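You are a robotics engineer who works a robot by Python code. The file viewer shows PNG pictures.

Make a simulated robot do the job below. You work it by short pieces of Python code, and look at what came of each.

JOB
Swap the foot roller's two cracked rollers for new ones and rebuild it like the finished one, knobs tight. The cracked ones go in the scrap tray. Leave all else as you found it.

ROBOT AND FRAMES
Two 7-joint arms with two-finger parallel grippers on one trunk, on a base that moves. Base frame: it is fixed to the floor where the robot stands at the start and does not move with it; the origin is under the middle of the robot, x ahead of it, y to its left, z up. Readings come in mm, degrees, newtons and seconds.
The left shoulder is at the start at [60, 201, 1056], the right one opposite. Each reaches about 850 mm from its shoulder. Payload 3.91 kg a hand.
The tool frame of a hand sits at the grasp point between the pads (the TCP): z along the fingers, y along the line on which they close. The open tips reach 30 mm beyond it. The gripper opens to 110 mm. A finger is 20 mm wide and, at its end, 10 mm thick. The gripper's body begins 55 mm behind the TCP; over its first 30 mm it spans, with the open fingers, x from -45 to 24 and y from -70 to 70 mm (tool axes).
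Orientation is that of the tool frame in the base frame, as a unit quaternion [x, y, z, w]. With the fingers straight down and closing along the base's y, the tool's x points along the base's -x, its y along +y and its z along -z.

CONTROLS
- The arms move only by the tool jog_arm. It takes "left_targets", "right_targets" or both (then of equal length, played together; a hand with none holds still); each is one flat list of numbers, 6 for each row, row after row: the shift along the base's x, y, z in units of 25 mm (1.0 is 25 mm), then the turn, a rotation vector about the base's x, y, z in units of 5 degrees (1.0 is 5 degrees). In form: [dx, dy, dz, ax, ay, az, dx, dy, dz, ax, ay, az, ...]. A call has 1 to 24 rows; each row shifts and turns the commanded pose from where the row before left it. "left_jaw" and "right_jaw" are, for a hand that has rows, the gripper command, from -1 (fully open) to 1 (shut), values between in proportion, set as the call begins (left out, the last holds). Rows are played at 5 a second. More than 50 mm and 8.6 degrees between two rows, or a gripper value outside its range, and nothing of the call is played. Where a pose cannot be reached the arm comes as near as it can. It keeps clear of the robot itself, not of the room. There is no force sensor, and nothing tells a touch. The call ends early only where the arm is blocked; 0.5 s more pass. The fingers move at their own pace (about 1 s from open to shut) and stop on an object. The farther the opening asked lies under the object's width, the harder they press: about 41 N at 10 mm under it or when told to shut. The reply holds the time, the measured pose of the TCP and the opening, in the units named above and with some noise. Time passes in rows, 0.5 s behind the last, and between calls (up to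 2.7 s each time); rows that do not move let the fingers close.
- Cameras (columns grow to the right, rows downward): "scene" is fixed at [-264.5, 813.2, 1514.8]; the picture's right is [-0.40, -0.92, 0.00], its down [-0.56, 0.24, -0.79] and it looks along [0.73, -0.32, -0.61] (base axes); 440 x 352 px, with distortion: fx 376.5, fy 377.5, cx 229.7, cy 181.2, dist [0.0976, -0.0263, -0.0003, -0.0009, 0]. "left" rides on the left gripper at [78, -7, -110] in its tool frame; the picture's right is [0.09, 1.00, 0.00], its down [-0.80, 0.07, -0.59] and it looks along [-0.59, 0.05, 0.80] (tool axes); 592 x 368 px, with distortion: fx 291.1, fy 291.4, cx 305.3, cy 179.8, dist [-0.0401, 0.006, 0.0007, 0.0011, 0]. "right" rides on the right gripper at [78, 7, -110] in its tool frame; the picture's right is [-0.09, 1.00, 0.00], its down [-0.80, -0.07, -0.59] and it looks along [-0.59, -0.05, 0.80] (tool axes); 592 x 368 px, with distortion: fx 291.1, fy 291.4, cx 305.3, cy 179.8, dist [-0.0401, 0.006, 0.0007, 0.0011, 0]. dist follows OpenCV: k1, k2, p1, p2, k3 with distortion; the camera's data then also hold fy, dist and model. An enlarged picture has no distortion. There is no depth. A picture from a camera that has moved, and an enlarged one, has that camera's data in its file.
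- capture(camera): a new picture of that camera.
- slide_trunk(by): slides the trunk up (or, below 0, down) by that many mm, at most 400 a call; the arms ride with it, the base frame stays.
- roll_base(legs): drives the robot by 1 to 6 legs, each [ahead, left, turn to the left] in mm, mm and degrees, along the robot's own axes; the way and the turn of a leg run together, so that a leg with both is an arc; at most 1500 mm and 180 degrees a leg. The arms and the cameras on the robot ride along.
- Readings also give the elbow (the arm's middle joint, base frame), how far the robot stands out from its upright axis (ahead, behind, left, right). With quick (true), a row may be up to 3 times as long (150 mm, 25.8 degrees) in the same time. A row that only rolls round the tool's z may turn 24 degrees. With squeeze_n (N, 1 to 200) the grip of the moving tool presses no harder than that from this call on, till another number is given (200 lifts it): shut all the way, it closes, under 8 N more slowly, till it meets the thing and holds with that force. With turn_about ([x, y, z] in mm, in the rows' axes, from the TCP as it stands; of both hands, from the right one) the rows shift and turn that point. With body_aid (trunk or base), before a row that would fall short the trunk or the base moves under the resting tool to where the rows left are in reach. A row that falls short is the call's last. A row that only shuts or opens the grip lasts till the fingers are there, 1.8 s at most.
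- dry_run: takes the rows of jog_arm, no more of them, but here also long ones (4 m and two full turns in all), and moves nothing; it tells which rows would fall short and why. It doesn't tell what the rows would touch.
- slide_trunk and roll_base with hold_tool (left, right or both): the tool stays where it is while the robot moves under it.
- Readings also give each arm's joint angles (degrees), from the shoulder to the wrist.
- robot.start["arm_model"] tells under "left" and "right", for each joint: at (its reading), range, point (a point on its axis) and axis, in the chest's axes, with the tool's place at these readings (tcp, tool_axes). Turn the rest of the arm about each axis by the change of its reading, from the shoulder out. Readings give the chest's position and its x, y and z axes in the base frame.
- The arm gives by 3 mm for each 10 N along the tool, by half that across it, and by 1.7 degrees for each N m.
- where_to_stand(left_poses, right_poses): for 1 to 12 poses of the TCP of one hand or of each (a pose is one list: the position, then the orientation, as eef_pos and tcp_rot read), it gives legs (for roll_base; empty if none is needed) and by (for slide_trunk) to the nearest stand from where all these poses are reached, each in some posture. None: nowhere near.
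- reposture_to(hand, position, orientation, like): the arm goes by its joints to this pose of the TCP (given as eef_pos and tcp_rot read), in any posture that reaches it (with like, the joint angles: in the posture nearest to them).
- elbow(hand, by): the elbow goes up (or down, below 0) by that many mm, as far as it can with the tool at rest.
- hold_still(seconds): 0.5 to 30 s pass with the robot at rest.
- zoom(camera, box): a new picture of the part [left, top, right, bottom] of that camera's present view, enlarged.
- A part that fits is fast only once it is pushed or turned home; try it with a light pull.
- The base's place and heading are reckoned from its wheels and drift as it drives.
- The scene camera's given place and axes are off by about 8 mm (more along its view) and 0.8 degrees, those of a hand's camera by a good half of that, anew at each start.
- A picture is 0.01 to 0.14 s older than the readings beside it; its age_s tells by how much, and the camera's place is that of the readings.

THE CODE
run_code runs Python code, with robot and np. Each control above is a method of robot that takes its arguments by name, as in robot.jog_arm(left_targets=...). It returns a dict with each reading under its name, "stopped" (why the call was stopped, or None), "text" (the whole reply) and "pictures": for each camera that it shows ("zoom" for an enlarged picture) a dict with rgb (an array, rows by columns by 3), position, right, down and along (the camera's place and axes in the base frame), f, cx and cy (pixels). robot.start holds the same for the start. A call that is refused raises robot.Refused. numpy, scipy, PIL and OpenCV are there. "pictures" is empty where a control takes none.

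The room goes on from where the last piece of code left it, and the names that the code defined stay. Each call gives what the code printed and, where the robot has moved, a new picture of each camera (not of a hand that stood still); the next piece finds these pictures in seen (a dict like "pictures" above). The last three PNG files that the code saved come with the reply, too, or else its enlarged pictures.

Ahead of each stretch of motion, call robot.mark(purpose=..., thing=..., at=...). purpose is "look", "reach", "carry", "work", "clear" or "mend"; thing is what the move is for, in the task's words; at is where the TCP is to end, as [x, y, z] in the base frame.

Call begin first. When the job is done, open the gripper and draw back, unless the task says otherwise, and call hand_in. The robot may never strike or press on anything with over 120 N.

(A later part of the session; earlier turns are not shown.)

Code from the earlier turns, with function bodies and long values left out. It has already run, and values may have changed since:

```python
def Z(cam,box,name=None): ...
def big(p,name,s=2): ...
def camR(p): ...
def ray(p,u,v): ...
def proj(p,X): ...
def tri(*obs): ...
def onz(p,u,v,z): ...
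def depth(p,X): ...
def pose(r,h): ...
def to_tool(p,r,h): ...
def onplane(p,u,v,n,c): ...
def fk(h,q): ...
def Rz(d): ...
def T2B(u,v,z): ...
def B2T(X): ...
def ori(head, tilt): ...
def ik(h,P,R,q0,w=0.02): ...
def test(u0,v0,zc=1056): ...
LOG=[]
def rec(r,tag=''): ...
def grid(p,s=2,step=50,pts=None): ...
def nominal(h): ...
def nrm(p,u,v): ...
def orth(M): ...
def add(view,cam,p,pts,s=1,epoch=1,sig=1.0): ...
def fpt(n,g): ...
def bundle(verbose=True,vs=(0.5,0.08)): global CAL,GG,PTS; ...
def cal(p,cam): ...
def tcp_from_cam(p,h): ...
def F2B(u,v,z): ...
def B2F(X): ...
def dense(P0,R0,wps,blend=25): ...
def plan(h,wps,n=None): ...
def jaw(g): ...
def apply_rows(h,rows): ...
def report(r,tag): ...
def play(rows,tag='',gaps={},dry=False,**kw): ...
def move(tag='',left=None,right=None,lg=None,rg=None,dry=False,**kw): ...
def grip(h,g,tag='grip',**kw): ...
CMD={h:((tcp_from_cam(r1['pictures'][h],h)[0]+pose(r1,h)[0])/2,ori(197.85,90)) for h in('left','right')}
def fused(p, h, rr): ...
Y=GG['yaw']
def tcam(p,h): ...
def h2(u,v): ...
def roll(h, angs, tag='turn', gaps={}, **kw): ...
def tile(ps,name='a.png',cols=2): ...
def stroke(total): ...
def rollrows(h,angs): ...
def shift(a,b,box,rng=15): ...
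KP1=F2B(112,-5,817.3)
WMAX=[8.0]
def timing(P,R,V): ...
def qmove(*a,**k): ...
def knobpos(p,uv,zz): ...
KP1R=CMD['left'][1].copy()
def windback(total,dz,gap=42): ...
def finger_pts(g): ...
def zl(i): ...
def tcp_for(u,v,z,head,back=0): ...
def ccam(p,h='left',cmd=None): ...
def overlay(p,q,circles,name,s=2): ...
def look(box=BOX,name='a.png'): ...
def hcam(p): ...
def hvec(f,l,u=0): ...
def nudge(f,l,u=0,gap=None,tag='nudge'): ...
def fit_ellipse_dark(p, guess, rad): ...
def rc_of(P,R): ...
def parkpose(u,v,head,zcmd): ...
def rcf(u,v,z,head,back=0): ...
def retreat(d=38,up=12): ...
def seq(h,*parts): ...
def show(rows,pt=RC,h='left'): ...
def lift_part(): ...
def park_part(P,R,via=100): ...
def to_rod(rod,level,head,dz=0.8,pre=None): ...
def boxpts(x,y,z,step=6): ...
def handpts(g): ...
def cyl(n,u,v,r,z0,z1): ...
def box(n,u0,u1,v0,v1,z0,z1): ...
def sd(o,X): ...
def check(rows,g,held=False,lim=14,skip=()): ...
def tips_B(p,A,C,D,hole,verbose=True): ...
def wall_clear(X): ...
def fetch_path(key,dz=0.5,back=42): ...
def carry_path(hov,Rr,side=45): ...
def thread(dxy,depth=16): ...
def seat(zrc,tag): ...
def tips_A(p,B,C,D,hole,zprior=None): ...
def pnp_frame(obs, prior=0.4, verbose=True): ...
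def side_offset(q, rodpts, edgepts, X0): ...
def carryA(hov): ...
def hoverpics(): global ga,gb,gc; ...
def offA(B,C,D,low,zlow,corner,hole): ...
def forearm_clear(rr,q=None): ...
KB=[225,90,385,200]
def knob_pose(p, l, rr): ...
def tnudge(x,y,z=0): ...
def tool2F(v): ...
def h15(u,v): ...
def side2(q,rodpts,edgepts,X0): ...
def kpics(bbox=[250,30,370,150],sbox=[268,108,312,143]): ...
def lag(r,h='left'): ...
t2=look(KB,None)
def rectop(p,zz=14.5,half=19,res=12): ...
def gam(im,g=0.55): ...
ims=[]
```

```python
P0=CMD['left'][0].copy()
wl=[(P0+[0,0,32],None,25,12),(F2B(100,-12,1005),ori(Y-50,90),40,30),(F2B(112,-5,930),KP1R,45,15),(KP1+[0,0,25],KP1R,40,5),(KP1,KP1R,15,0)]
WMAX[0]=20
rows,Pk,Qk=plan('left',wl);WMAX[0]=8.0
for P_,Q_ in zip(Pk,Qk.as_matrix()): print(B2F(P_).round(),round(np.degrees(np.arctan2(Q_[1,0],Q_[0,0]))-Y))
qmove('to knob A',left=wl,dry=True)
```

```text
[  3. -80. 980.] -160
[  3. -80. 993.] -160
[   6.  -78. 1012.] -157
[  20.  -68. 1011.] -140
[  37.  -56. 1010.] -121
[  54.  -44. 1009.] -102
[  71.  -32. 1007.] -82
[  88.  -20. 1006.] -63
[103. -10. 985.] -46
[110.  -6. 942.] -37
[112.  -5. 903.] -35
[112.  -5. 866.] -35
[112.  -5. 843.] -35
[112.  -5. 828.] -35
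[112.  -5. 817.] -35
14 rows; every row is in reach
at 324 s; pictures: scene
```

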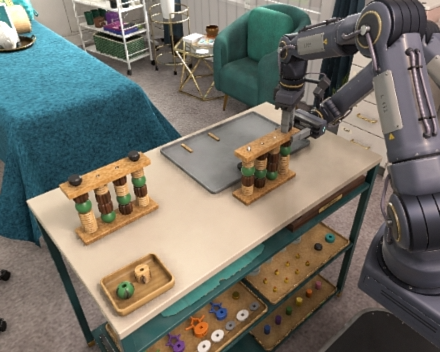

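```python
robot.mark(purpose='clear',thing='knob',at=[float(x) for x in P0])
grip('left',44,'release')
wl=[(P0+[0,0,38],None,25,10),(F2B(100,-12,1008),ori(Y-50,90),40,30),(F2B(112,-5,930),KP1R,45,15),(KP1+[0,0,25],KP1R,40,5),(KP1,KP1R,15,0)]
robot.mark(purpose='reach',thing='knob',at=[float(x) for x in KP1])
r=qmove('to knob A in tray',left=wl)
kA=look(KB,None)
bD=Z('right',[250,60,370,170])
tile([gam(rectop(kA,half=22,res=12)),bD],'a.png')
```

```text
release t 325.9 stopped None
  left F[  1.5 -81.3 981.9] err [-0.6 -1.3  1.5] rot [-0.   0.1  0.1] gap 43.8 q [-40, 53, -31, 70, 6, 68, 39]
  right F[  0.1 -98.3 936.2] err [-0.5 -1.8  2.1] rot [0.5 0.1 0. ] gap 49.7 q [-2, 66, -12, 78, 82, 85, 35]
to knob A in tray t 329.3 stopped None
  left F[111.   -6.2 820.7] err [-0.5 -1.5  3.4] rot [-0.1  0.1 -0.3] gap 43.8 q [-25, 81, -50, 46, 32, 67, 144]
  right F[  0.1 -98.3 936.2] err [-0.5 -1.8  2.1] rot [ 0.6 -0.1 -0.2] gap 49.7 q [-2, 66, -12, 79, 82, 85, 35]
cam dev [-1.4 -0.3  2.5]
at 329 s; pictures: scene, right, left, a.png
```

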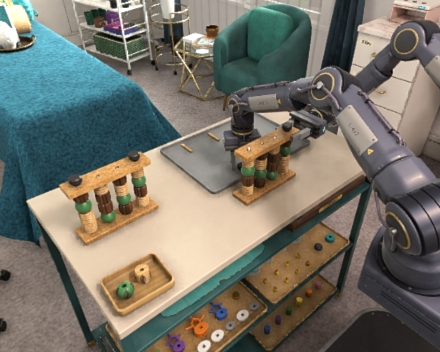

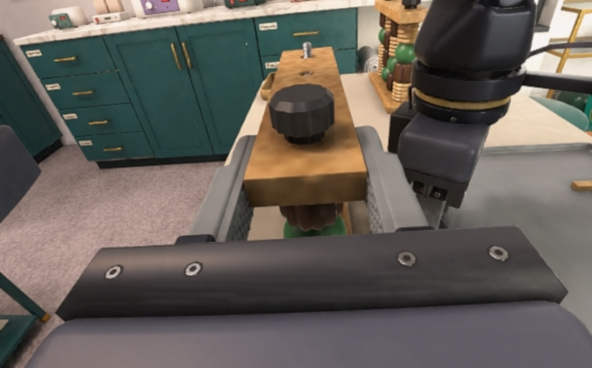

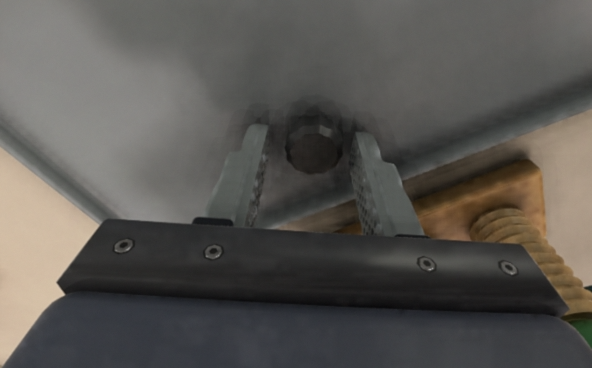

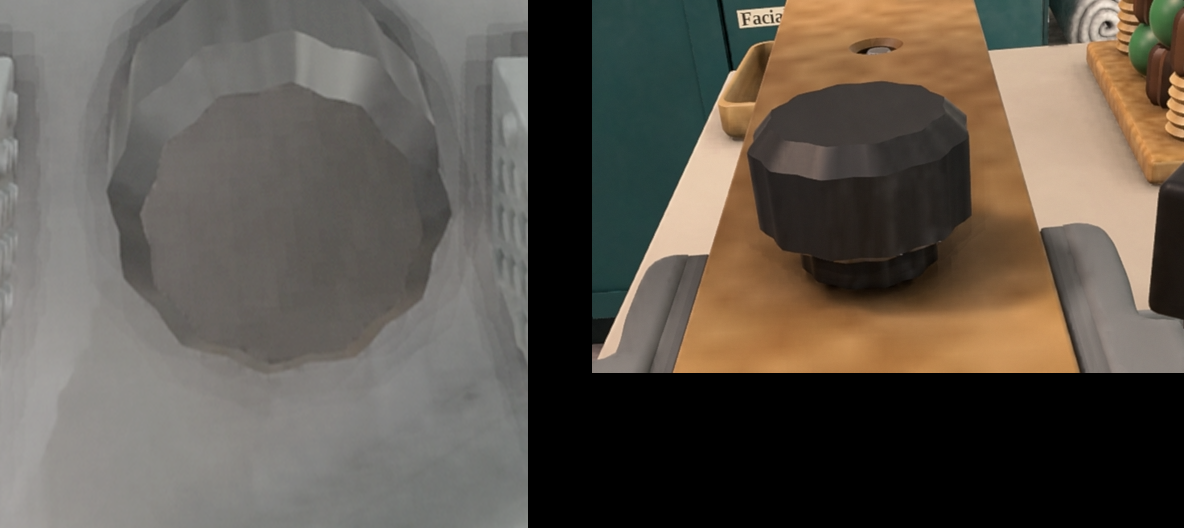

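```python
tnudge(3.0,1.3,0.8)
r=grip('left',0,'grip')
kA2=look(KB,None)
tile([gam(rectop(kA2,half=22,res=12)),gam(rectop(t2,half=22,res=12))],'a.png')
```

```text
nudge t 329.7 stopped None
  left F[113.8  -7.7 818.3] err [0.  0.1 1.8] rot [-0.1  0.2 -0.3] gap 43.8 q [-24, 82, -50, 45, 32, 67, 145]
  right F[  0.2 -98.4 936.2] err [-0.4 -1.8  2.1] rot [ 0.6 -0.1 -0.2] gap 49.7 q [-2, 66, -12, 79, 82, 85, 35]
grip t 330.7 stopped None
  left F[113.9  -7.7 818.5] err [0.1 0.1 2. ] rot [-0.1  0.5 -0.3] gap 28.8 q [-24, 82, -50, 44, 32, 67, 145]
  right F[  0.1 -98.3 936.2] err [-0.5 -1.8  2.1] rot [ 0.5 -0.1 -0.1] gap 49.7 q [-2, 66, -12, 79, 82, 85, 35]
cam dev [-1.4  0.6  2.9]
at 331 s; pictures: scene, left, a.png
```

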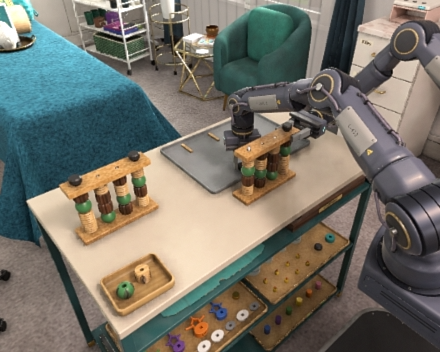

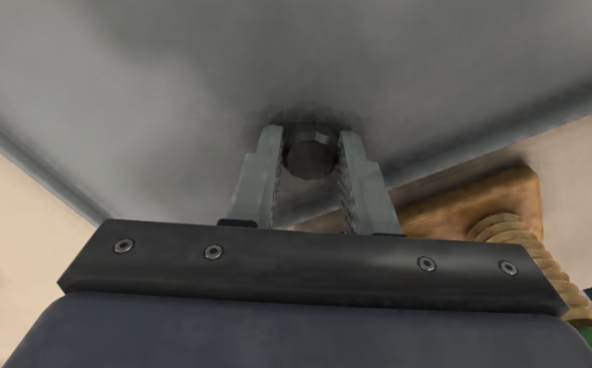

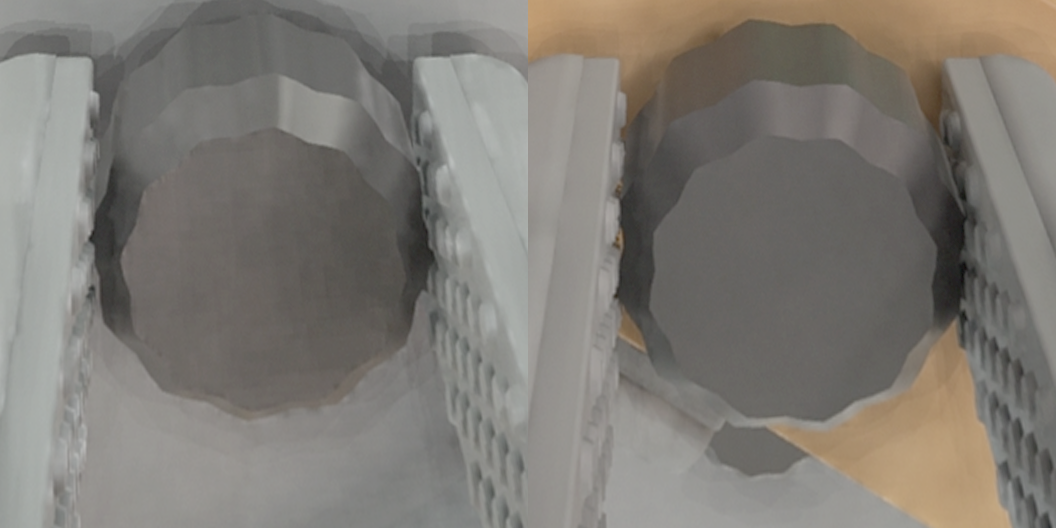

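```python
R17=LOG[17][2]['left'][1]; print('orig heading',np.degrees(np.arctan2(R17[1,0],R17[0,0]))-Y)
P0=CMD['left'][0].copy()
HA=F2B(3.3,77.3,998.5); RA=ori(Y-10,90)
wl=[(np.r_[P0[:2],1005],None,42,25),(F2B(20,64,1024),RA,35,15),(HA+[0,0,14],RA,20,6),(HA,RA,10,0)]
rows,Pk,Qk=plan('left',wl)
for P_,Q_ in zip(Pk,Qk.as_matrix()): print(B2F(P_).round(),round(np.degrees(np.arctan2(Q_[1,0],Q_[0,0]))-Y))
move('hover A',left=wl,dry=True)
```

```text
orig heading -6.062225866293243
[114.  -8. 816.] -35
[114.  -8. 829.] -35
[114.  -8. 859.] -35
[114.  -8. 900.] -35
[114.  -8. 941.] -35
[114.  -8. 982.] -35
[  98.    5. 1008.] -31
[  71.   25. 1014.] -24
[  44.   46. 1019.] -16
[  23.   62. 1023.] -11
[   9.   73. 1016.] -10
[   3.   77. 1007.] -10
[  3.  77. 998.] -10
12 rows; every row is in reach
at 331 s; pictures: scene
```

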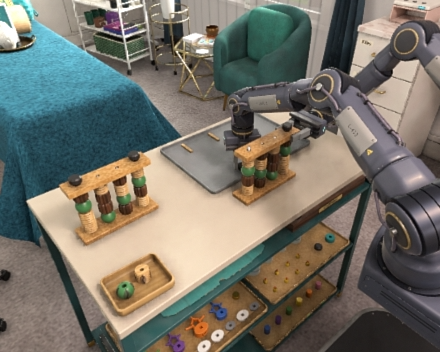

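```python
robot.mark(purpose='carry',thing='knob',at=[float(x) for x in F2B(3.3,77.3,985)])
r=move('hover A',left=wl)
hk=look([140,60,420,235],None);hb=Z('right',[265,15,345,65]);hs=Z('scene',[230,125,274,160])
big(hb,'b.png');big(hs,'c.png');big(hk,'a.png')
```

```text
hover A t 333.7 stopped None
  left F[  1.9  77.8 998.1] err [-1.5 -0.  -0.4] rot [ 0.1  0.4 -0.2] gap 28.8 q [-43, 53, -64, 79, 27, 70, 156]
  right F[  0.1 -98.3 936.2] err [-0.5 -1.7  2.1] rot [ 0.6 -0.1 -0.1] gap 49.7 q [-2, 66, -12, 78, 82, 85, 35]
cam dev [-1.   2.8 -0.7]
at 334 s; pictures: scene, left, b.png, c.png, a.png
```

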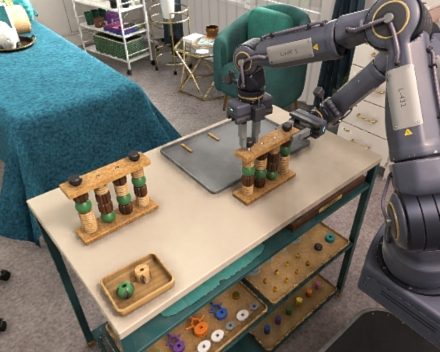

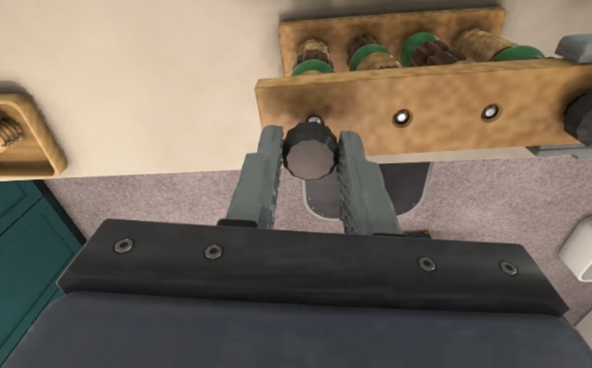

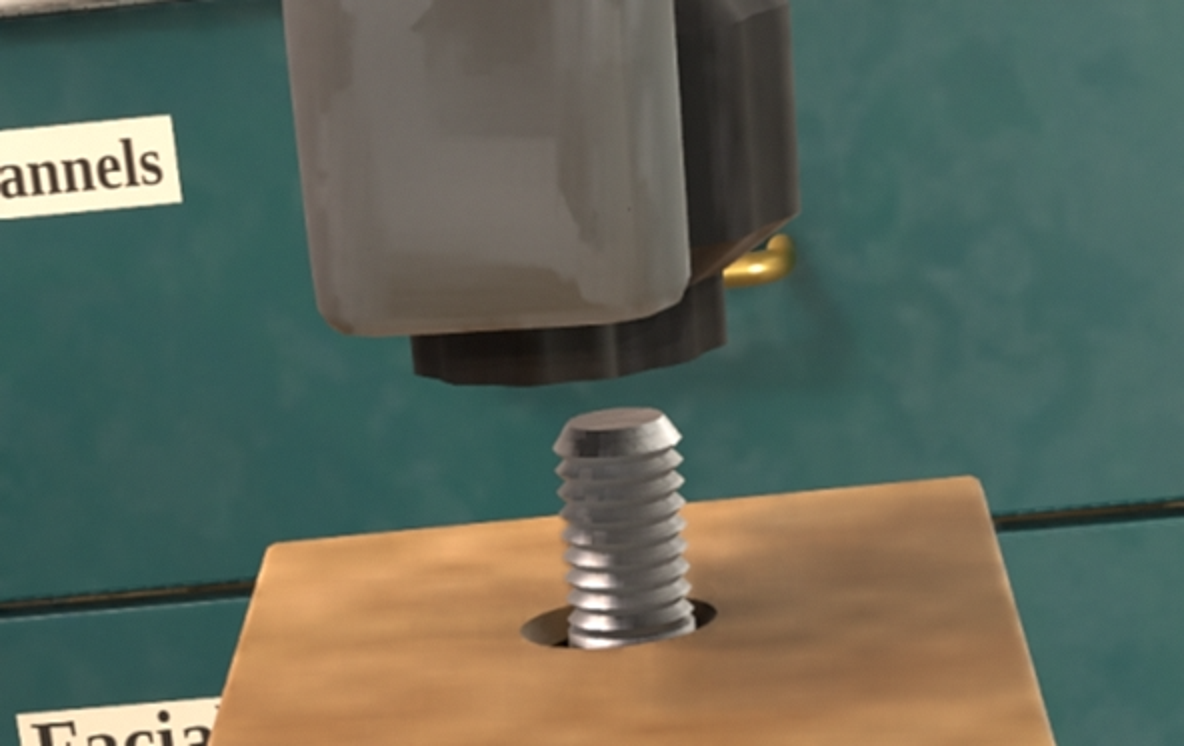

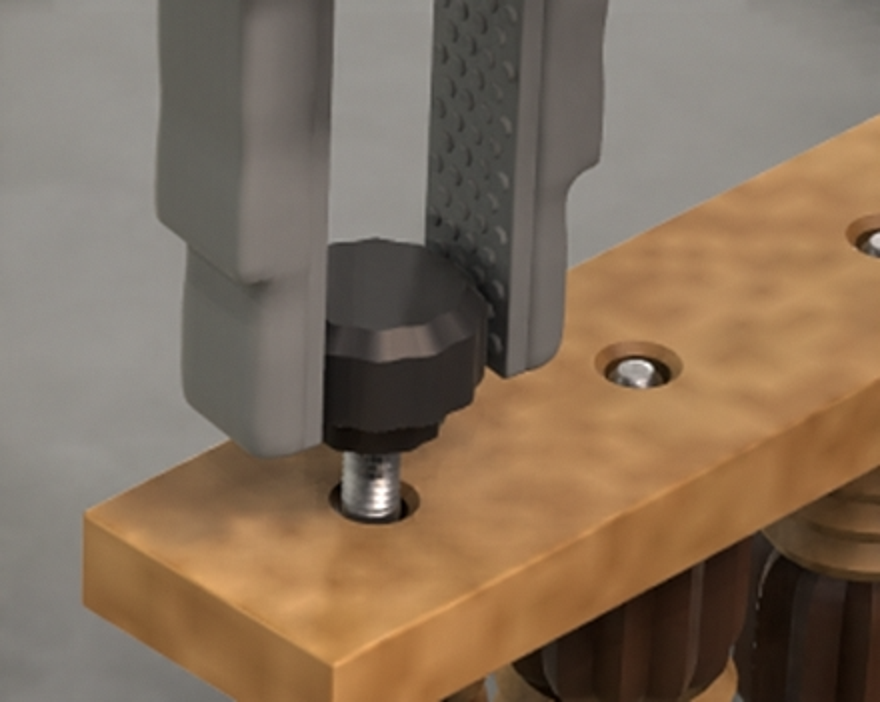

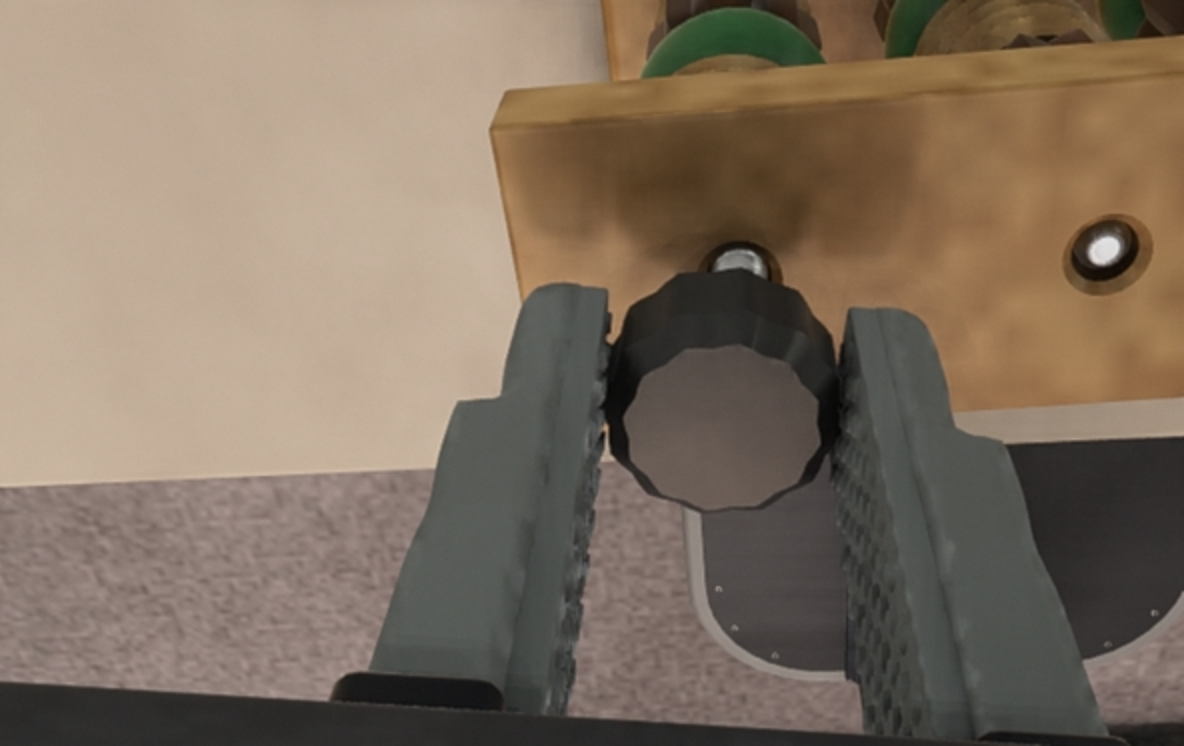

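```python
X0=F2B(3,78,960)
print('right cam (rod l,r ; collar l,r ; knob r)')
side2(cal(hb,'right') if 0 else hb,[h2(553,445),h2(682,437)],[h2(413,372),h2(725,345),h2(799,212)],X0)
print('scene (rod l,r; collar r; knob r; top vertex)')
side2(hs,[h2(343,470),h2(401,470)],[h2(438,430),h2(488,320),h2(376,239)],X0)
for nm,uv,zz in (('knob top',(722,427),14.8),('tipB',(1104,250),56),('holeB',(1108,254),53.2),('holeA left',(701,268),53.2),('holeA right',(781,275),53.2),('holeA top',(742,241),53.2)):
    v=knobpos(hk,h2(*uv),zz); print(nm,v.round(2),tool2F(v).round(2))
```

```text
right cam (rod l,r ; collar l,r ; knob r)
offsets [ -4.08   4.08 -12.43   7.14  12.15] dir F [ 1.   -0.05]
scene (rod l,r; collar r; knob r; top vertex)
offsets [-3.93  3.93  8.71 14.76 -0.57] dir F [-0.73 -0.68]
knob top [-0.08 -0.11 14.8 ] [-0.06  0.12]
tipB [ 8.71 54.91 56.  ] [ -0.96 -55.58]
holeB [ 9.34 54.57 53.2 ] [ -0.28 -55.36]
holeA left [ 2.26 -3.14 53.2 ] [2.77 2.7 ]
holeA right [ 2.15  8.48 53.2 ] [ 0.64 -8.72]
holeA top [ 6.9   2.33 53.2 ] [ 6.39 -3.49]
at 334 s; pictures: none, as the robot has not moved
```

```python
d=Rz(Y)@np.array([2.4,-2.9,0])
r=play({'left':np.array([np.r_[d/25,0,0,0]])},'align')
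hk=look([140,60,420,235],None);hb=Z('right',[265,15,345,65]);hs=Z('scene',[230,125,274,160])
big(hb,'b.png');big(hs,'c.png');big(hk,'a.png')
```

```text
align t 334.3 stopped None
  left F[  6.6  74.2 998.8] err [0.9 0.1 0.3] rot [ 0.1  0.4 -0.3] gap 28.8 q [-43, 53, -64, 78, 28, 71, 157]
  right F[  0.1 -98.3 936.2] err [-0.5 -1.7  2.1] rot [ 0.5 -0.1 -0.1] gap 49.7 q [-2, 66, -12, 78, 82, 85, 35]
cam dev [-1.6 -0.1  0.4]
at 334 s; pictures: scene, left, b.png, c.png, a.png
```

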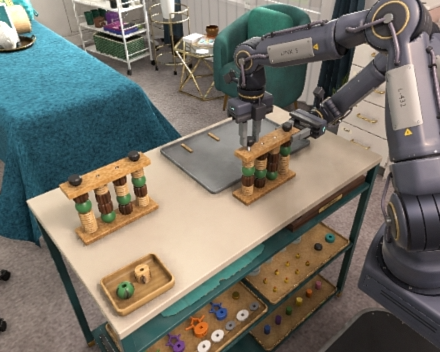

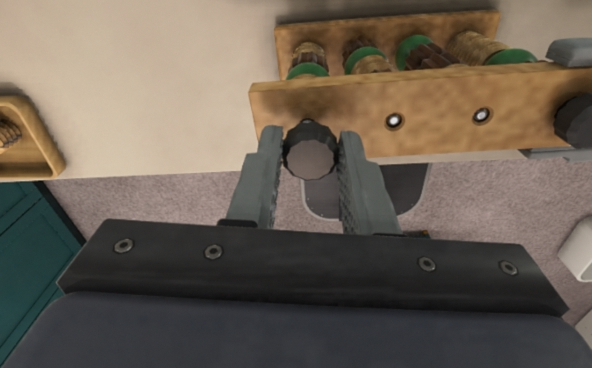

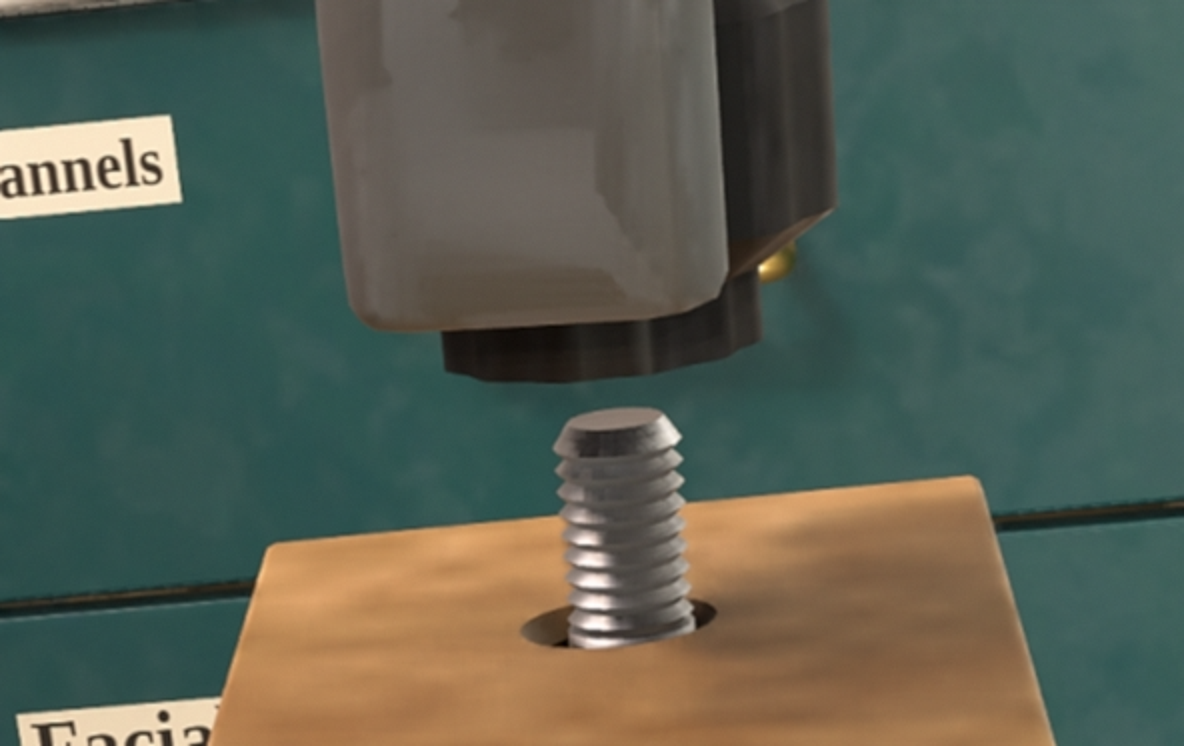

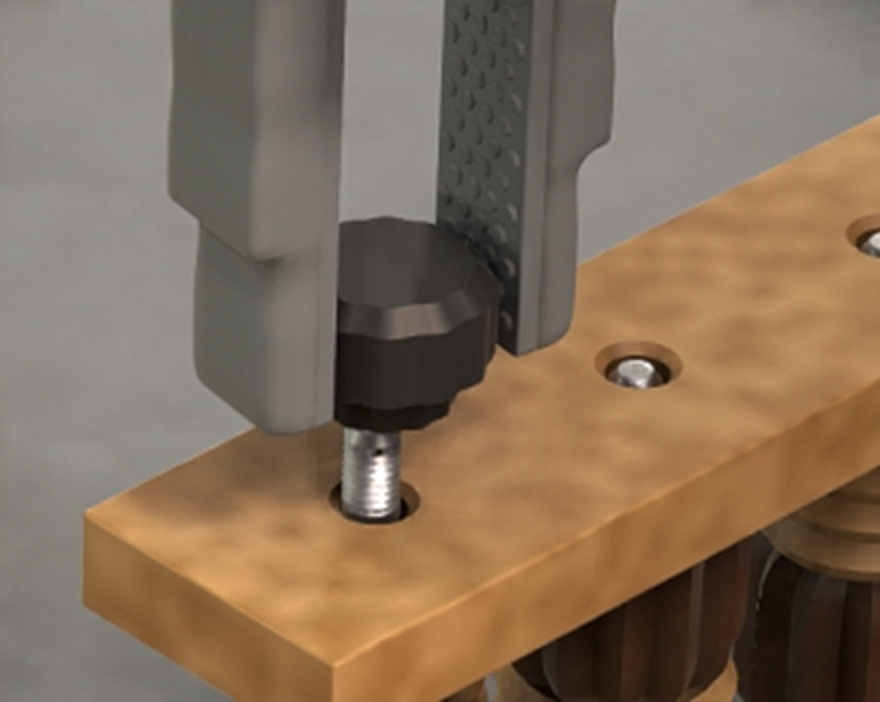

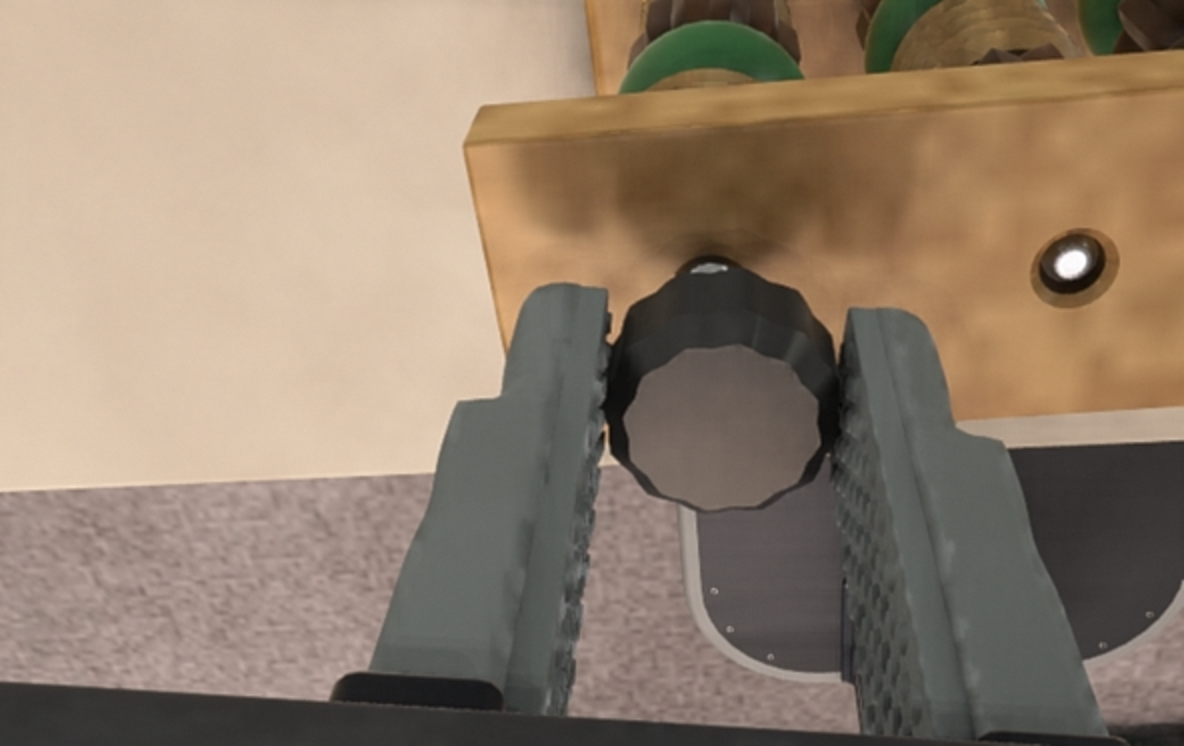

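```python
d1=Rz(Y)@np.array([0.3,0.9,-2.0]); d2=np.array([0,0,-5.5]); d3=np.array([0,0,-5.5])
r=play({'left':np.array([np.r_[d/25,0,0,0] for d in (d1,d2,d3)])},'knob on A')
def apics():
    k=look([140,60,420,235],None);b=Z('right',[265,20,345,70]);s=Z('scene',[230,125,274,160]);return k,b,s
c0=apics()
```

```text
knob on A t 335.2 stopped None
  left F[  4.7  75.6 989.8] err [-1.3 -0.2  4.3] rot [-0.   0.3 -0.3] gap 28.8 q [-42, 54, -63, 79, 28, 69, 156]
  right F[ -0.1 -98.3 936.2] err [-0.7 -1.8  2.1] rot [ 0.6 -0.1 -0.2] gap 49.7 q [-2, 66, -12, 78, 82, 85, 35]
cam dev [-2.4  0.1  3.8]
at 335 s; pictures: scene, right, left, 533_zoom.png, 534_zoom.png, 535_zoom.png
```

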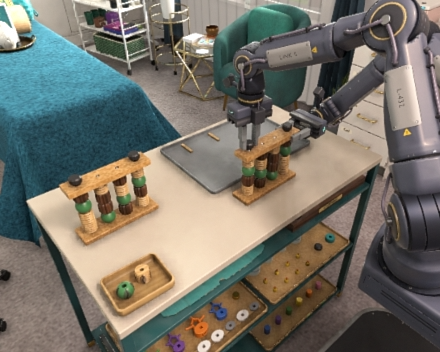

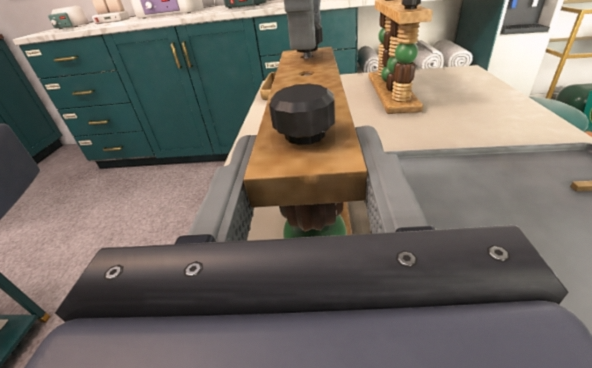

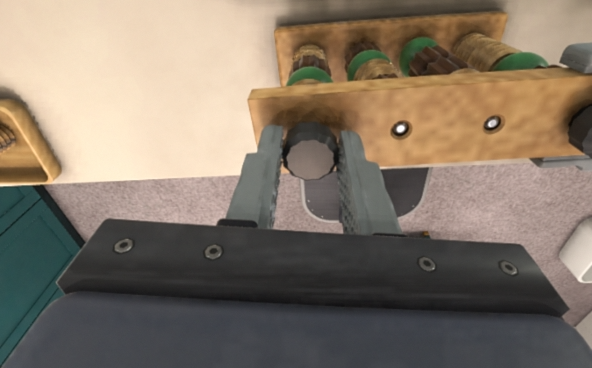

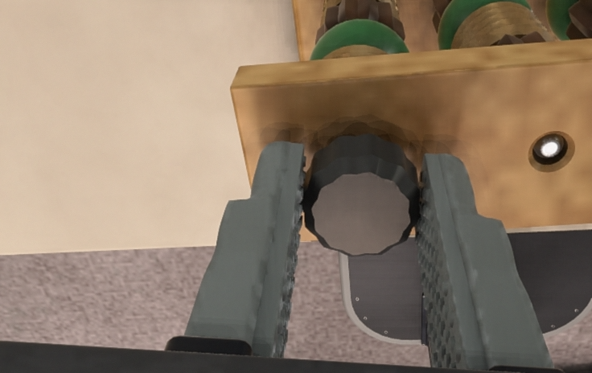

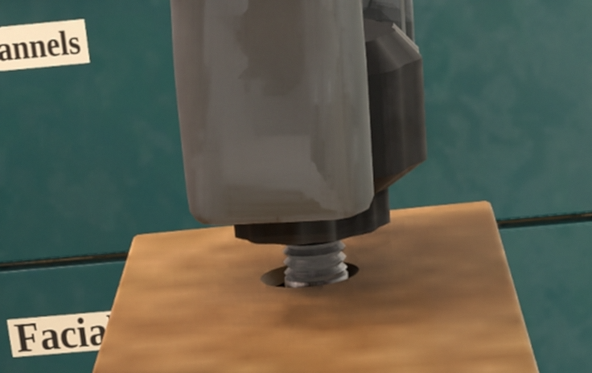

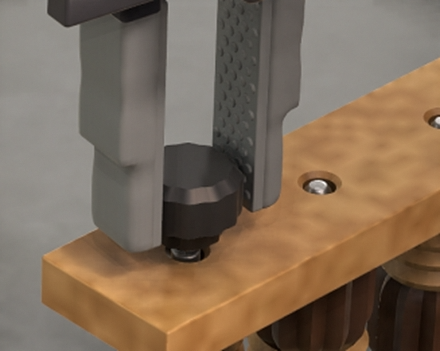

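```python
robot.mark(purpose='work',thing='knob',at=[float(x) for x in CMD['left'][0]])
rows=rollrows('left',stroke(-330))
play({'left':rows},dry=True)
r=play({'left':rows},'screw')
c1=apics()
```

```text
15 rows; every row is in reach
screw t 338.6 stopped None
  left F[  4.7  76.2 988. ] err [-1.5  0.4  2.5] rot [0.1 0.  0.1] gap 28.7 q [-1, 39, 11, 79, -29, 69, -135]
  right F[  0.  -98.2 936.2] err [-0.6 -1.7  2.1] rot [ 0.6 -0.1 -0.2] gap 49.7 q [-2, 66, -12, 78, 82, 85, 35]
cam dev [-0.6  0.3  2.1]
at 339 s; pictures: scene, left, 539_zoom.png, 540_zoom.png, 541_zoom.png
```

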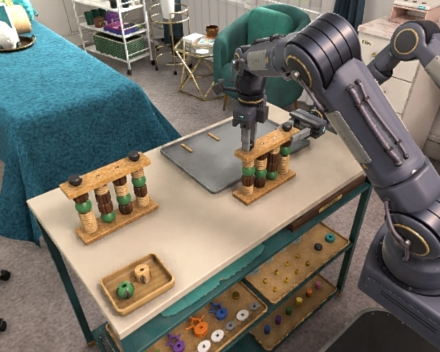

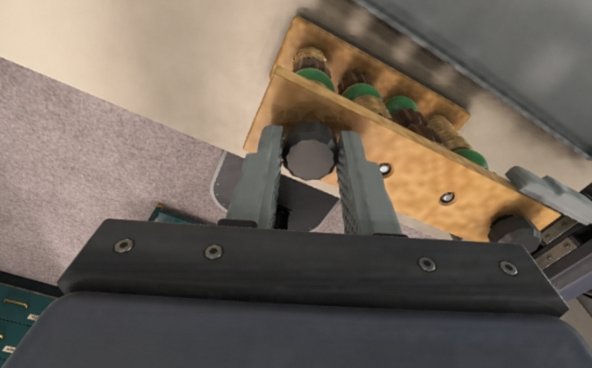

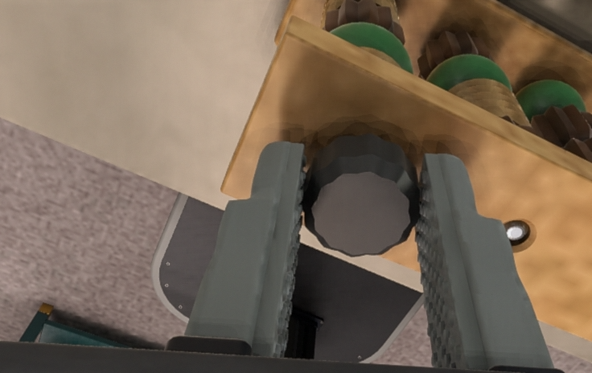

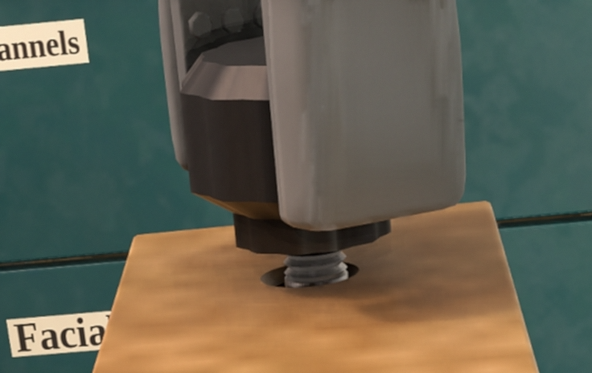

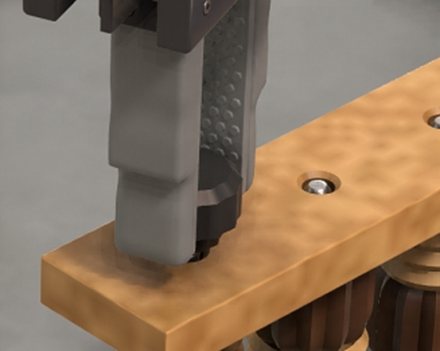

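```python
r=windback(330,-0.8)
c1b=apics()
r=play({'left':np.vstack([np.zeros((1,6)),rollrows('left',stroke(-330))])},'screw',{'left':0})
c2=apics()
tile([c1b[0],c1b[1],c2[0],c2[1]],'a.png')
```

```text
wind back t 342.9 stopped None
  left F[  4.9  74.8 987.3] err [-0.8 -0.9  2.6] rot [ 0.  -0.2  0.1] gap 42.5 q [-43, 54, -63, 80, 28, 68, 156]
  right F[  0.1 -98.3 936.2] err [-0.5 -1.7  2.1] rot [ 0.7 -0.2 -0.2] gap 49.7 q [-2, 66, -12, 78, 82, 85, 35]
cam dev [-0.7 -0.6  2.4]
screw t 346.9 stopped None
  left F[  5.9  75.9 986. ] err [-0.3  0.5  1.3] rot [ 0.1 -0.1 -0.5] gap 28.9 q [-1, 39, 12, 80, -29, 69, -135]
  right F[  0.4 -97.9 936.2] err [-0.3 -1.3  2.1] rot [ 0.6 -0.  -0.2] gap 49.7 q [-2, 66, -12, 79, 82, 85, 35]
cam dev [-1.5  2.8  0.4]
at 347 s; pictures: scene, right, left, a.png
```

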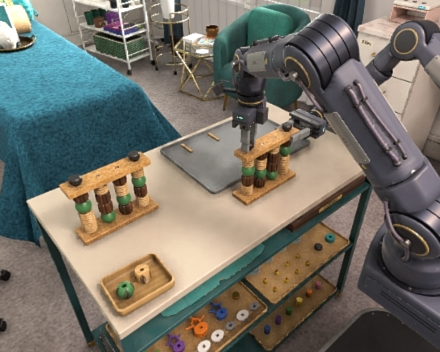

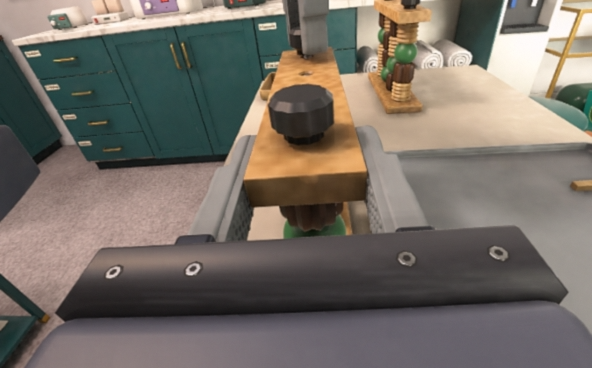

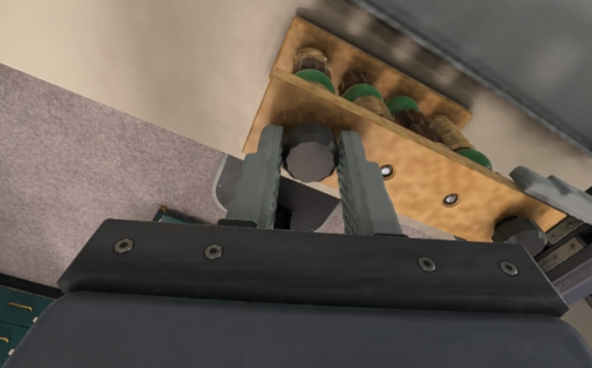

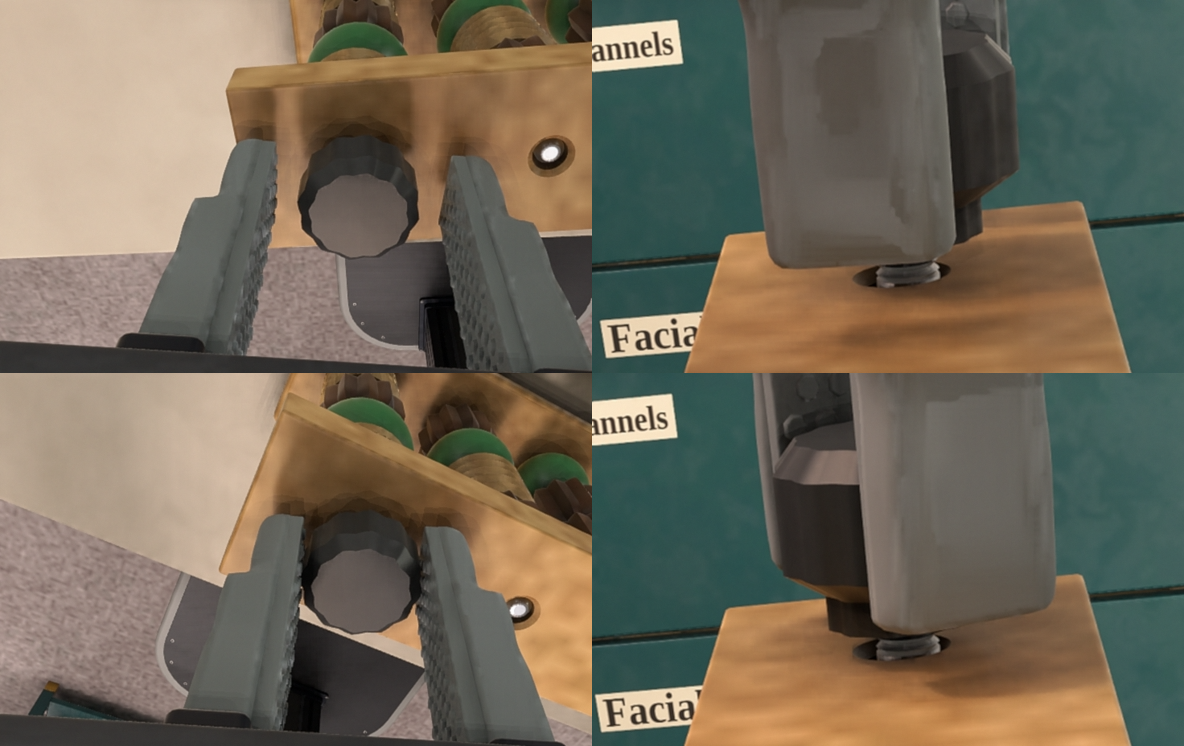

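```python
cs=[]
for k_ in range(2):
    r=windback(330,-1.35)
    r=play({'left':np.vstack([np.zeros((1,6)),rollrows('left',stroke(-330))])},'screw',{'left':0})
    cs.append(apics())
tile([cs[0][0],cs[0][1],cs[1][0],cs[1][1]],'a.png')
```

```text
wind back t 351.0 stopped None
  left F[  4.5  76.1 985.9] err [-1.7  0.2  2.5] rot [0.2 0.  0.1] gap 41.8 q [-42, 54, -63, 80, 28, 68, 156]
  right F[  0.3 -98.  936.2] err [-0.4 -1.4  2.1] rot [ 0.6 -0.  -0.4] gap 49.7 q [-2, 66, -12, 78, 82, 85, 35]
screw t 355.1 stopped None
  left F[  6.1  76.5 983.3] err [-0.3  1.1 -0.1] rot [-0.1  0.2 -0.3] gap 28.7 q [-1, 39, 12, 80, -29, 69, -135]
  right F[  0.5 -97.9 936.2] err [-0.3 -1.2  2.1] rot [ 0.4 -0.  -0.4] gap 49.7 q [-2, 66, -12, 79, 82, 84, 35]
cam dev [-0.6 -0.6 -1.4]
wind back t 359.4 stopped None
  left F[  4.6  74.5 982.8] err [-1.  -1.3  0.8] rot [0.1 0.  0.1] gap 41.4 q [-42, 54, -62, 80, 28, 68, 156]
  right F[  0.4 -98.  936.2] err [-0.3 -1.4  2.1] rot [ 0.6 -0.1 -0.4] gap 49.7 q [-2, 66, -12, 79, 82, 85, 35]
screw t 363.2 stopped None
  left F[  6.4  76.6 980.8] err [-0.   1.3 -1.2] rot [ 0.  -0.1 -0.4] gap 28.6 q [0, 39, 13, 80, -31, 68, -135]
  right F[  0.4 -97.7 936.2] err [-0.4 -1.1  2.1] rot [ 0.6 -0.1 -0.4] gap 49.7 q [-2, 66, -12, 78, 82, 85, 35]
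cam dev [-1.6  0.5 -2.1]
at 363 s; pictures: scene, right, left, a.png
```

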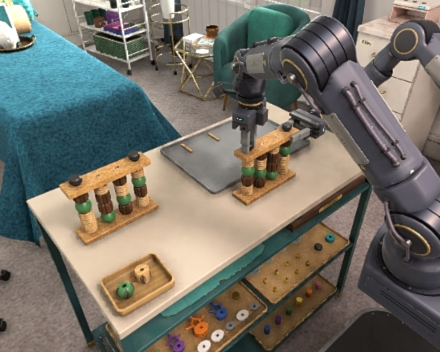

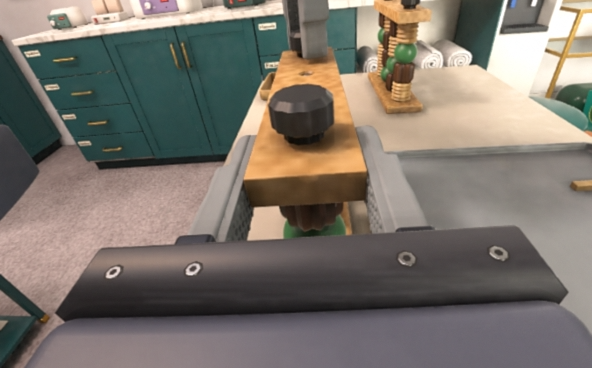

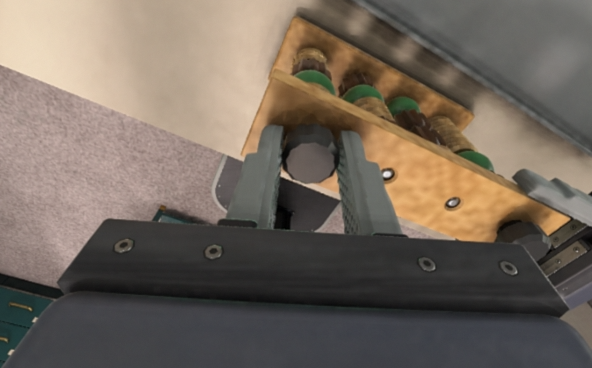

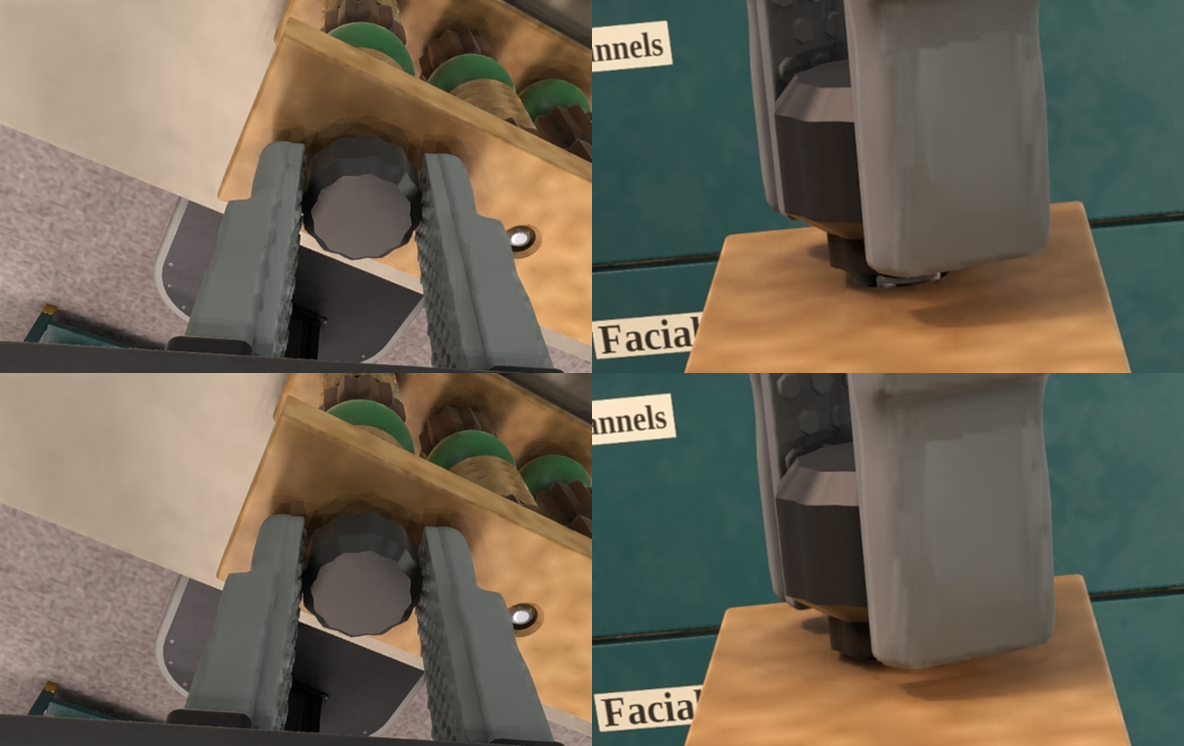

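```python
r=windback(180,-0.6)
r=play({'left':np.vstack([np.zeros((1,6)),rollrows('left',stroke(-112))])},'tighten',{'left':0})
u1=look(KB,None)
r=roll('left',[-7,-6,-5],'tighten')
u2=look(KB,None)
tile([gam(rectop(t)) for t in (u1,u2)],'a.png',2)
```

```text
wind back t 366.4 stopped None
  left F[  4.8  75.6 982.2] err [-1.2 -0.2  0.8] rot [-0.2 -0.1 -0.4] gap 42.3 q [-24, 41, -26, 80, -3, 64, 27]
  right F[  0.4 -97.7 936.2] err [-0.4 -1.1  2.1] rot [ 0.5 -0.1 -0.2] gap 49.7 q [-2, 66, -12, 78, 82, 85, 35]
tighten t 368.7 stopped None
  left F[  4.4  77.  982.8] err [-2.   1.   1.4] rot [0.2 0.1 0.2] gap 28.8 q [-9, 38, -2, 80, -21, 66, -72]
  right F[  0.5 -97.6 936.2] err [-0.4 -1.   2.1] rot [ 0.5 -0.1 -0.1] gap 49.7 q [-2, 66, -12, 78, 82, 85, 35]
cam dev [-2.6  2.1  0.1]
tighten t 370.0 stopped None
  left F[  5.4  76.  981.8] err [-0.8  0.4  0.4] rot [ 0.2  0.2 -0.1] gap 28.9 q [-7, 39, 2, 80, -24, 67, -89]
  right F[  0.5 -97.8 936.2] err [-0.3 -1.1  2.1] rot [ 0.5 -0.1 -0.2] gap 49.7 q [-2, 66, -12, 79, 82, 85, 35]
cam dev [-0.9  0.5 -0.7]
at 370 s; pictures: scene, left, a.png
```

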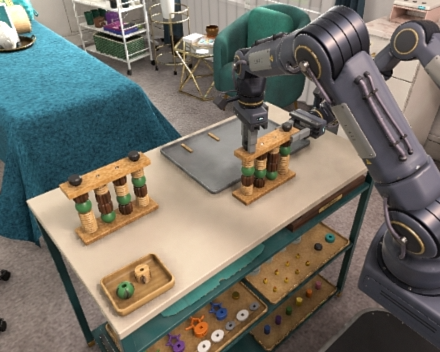

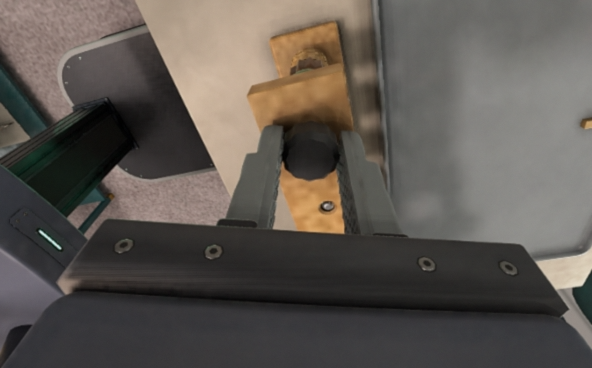

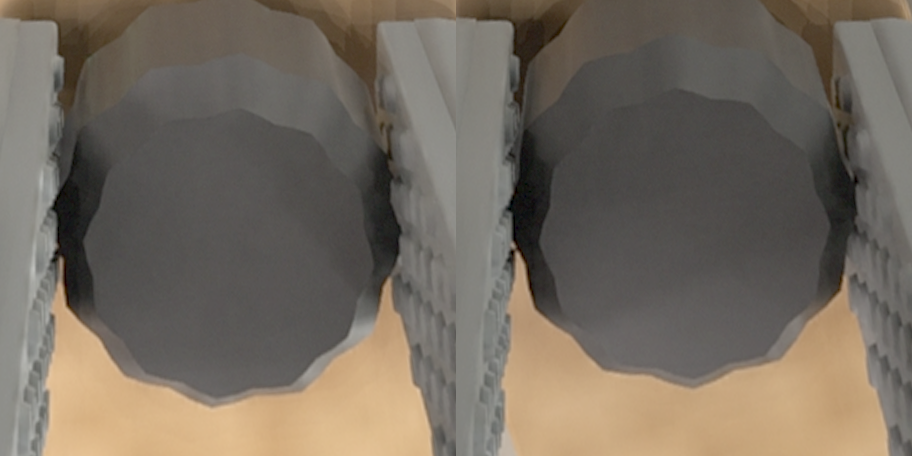

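```python
r=roll('left',[-5,-4],'tighten')
u3=look(KB,None)
tile([gam(rectop(t)) for t in (u1,u2,u3)],'a.png',3)
```

```text
tighten t 371.0 stopped None
  left F[  5.6  75.6 981.8] err [-0.4  0.1  0.4] rot [0.2 0.1 0.5] gap 28.8 q [-6, 39, 4, 80, -25, 67, -96]
  right F[  0.6 -97.8 936.2] err [-0.2 -1.1  2.1] rot [ 0.6 -0.  -0.6] gap 49.7 q [-2, 66, -12, 79, 82, 84, 35]
cam dev [-1.3 -0.2  0.7]
at 371 s; pictures: scene, left, a.png
```

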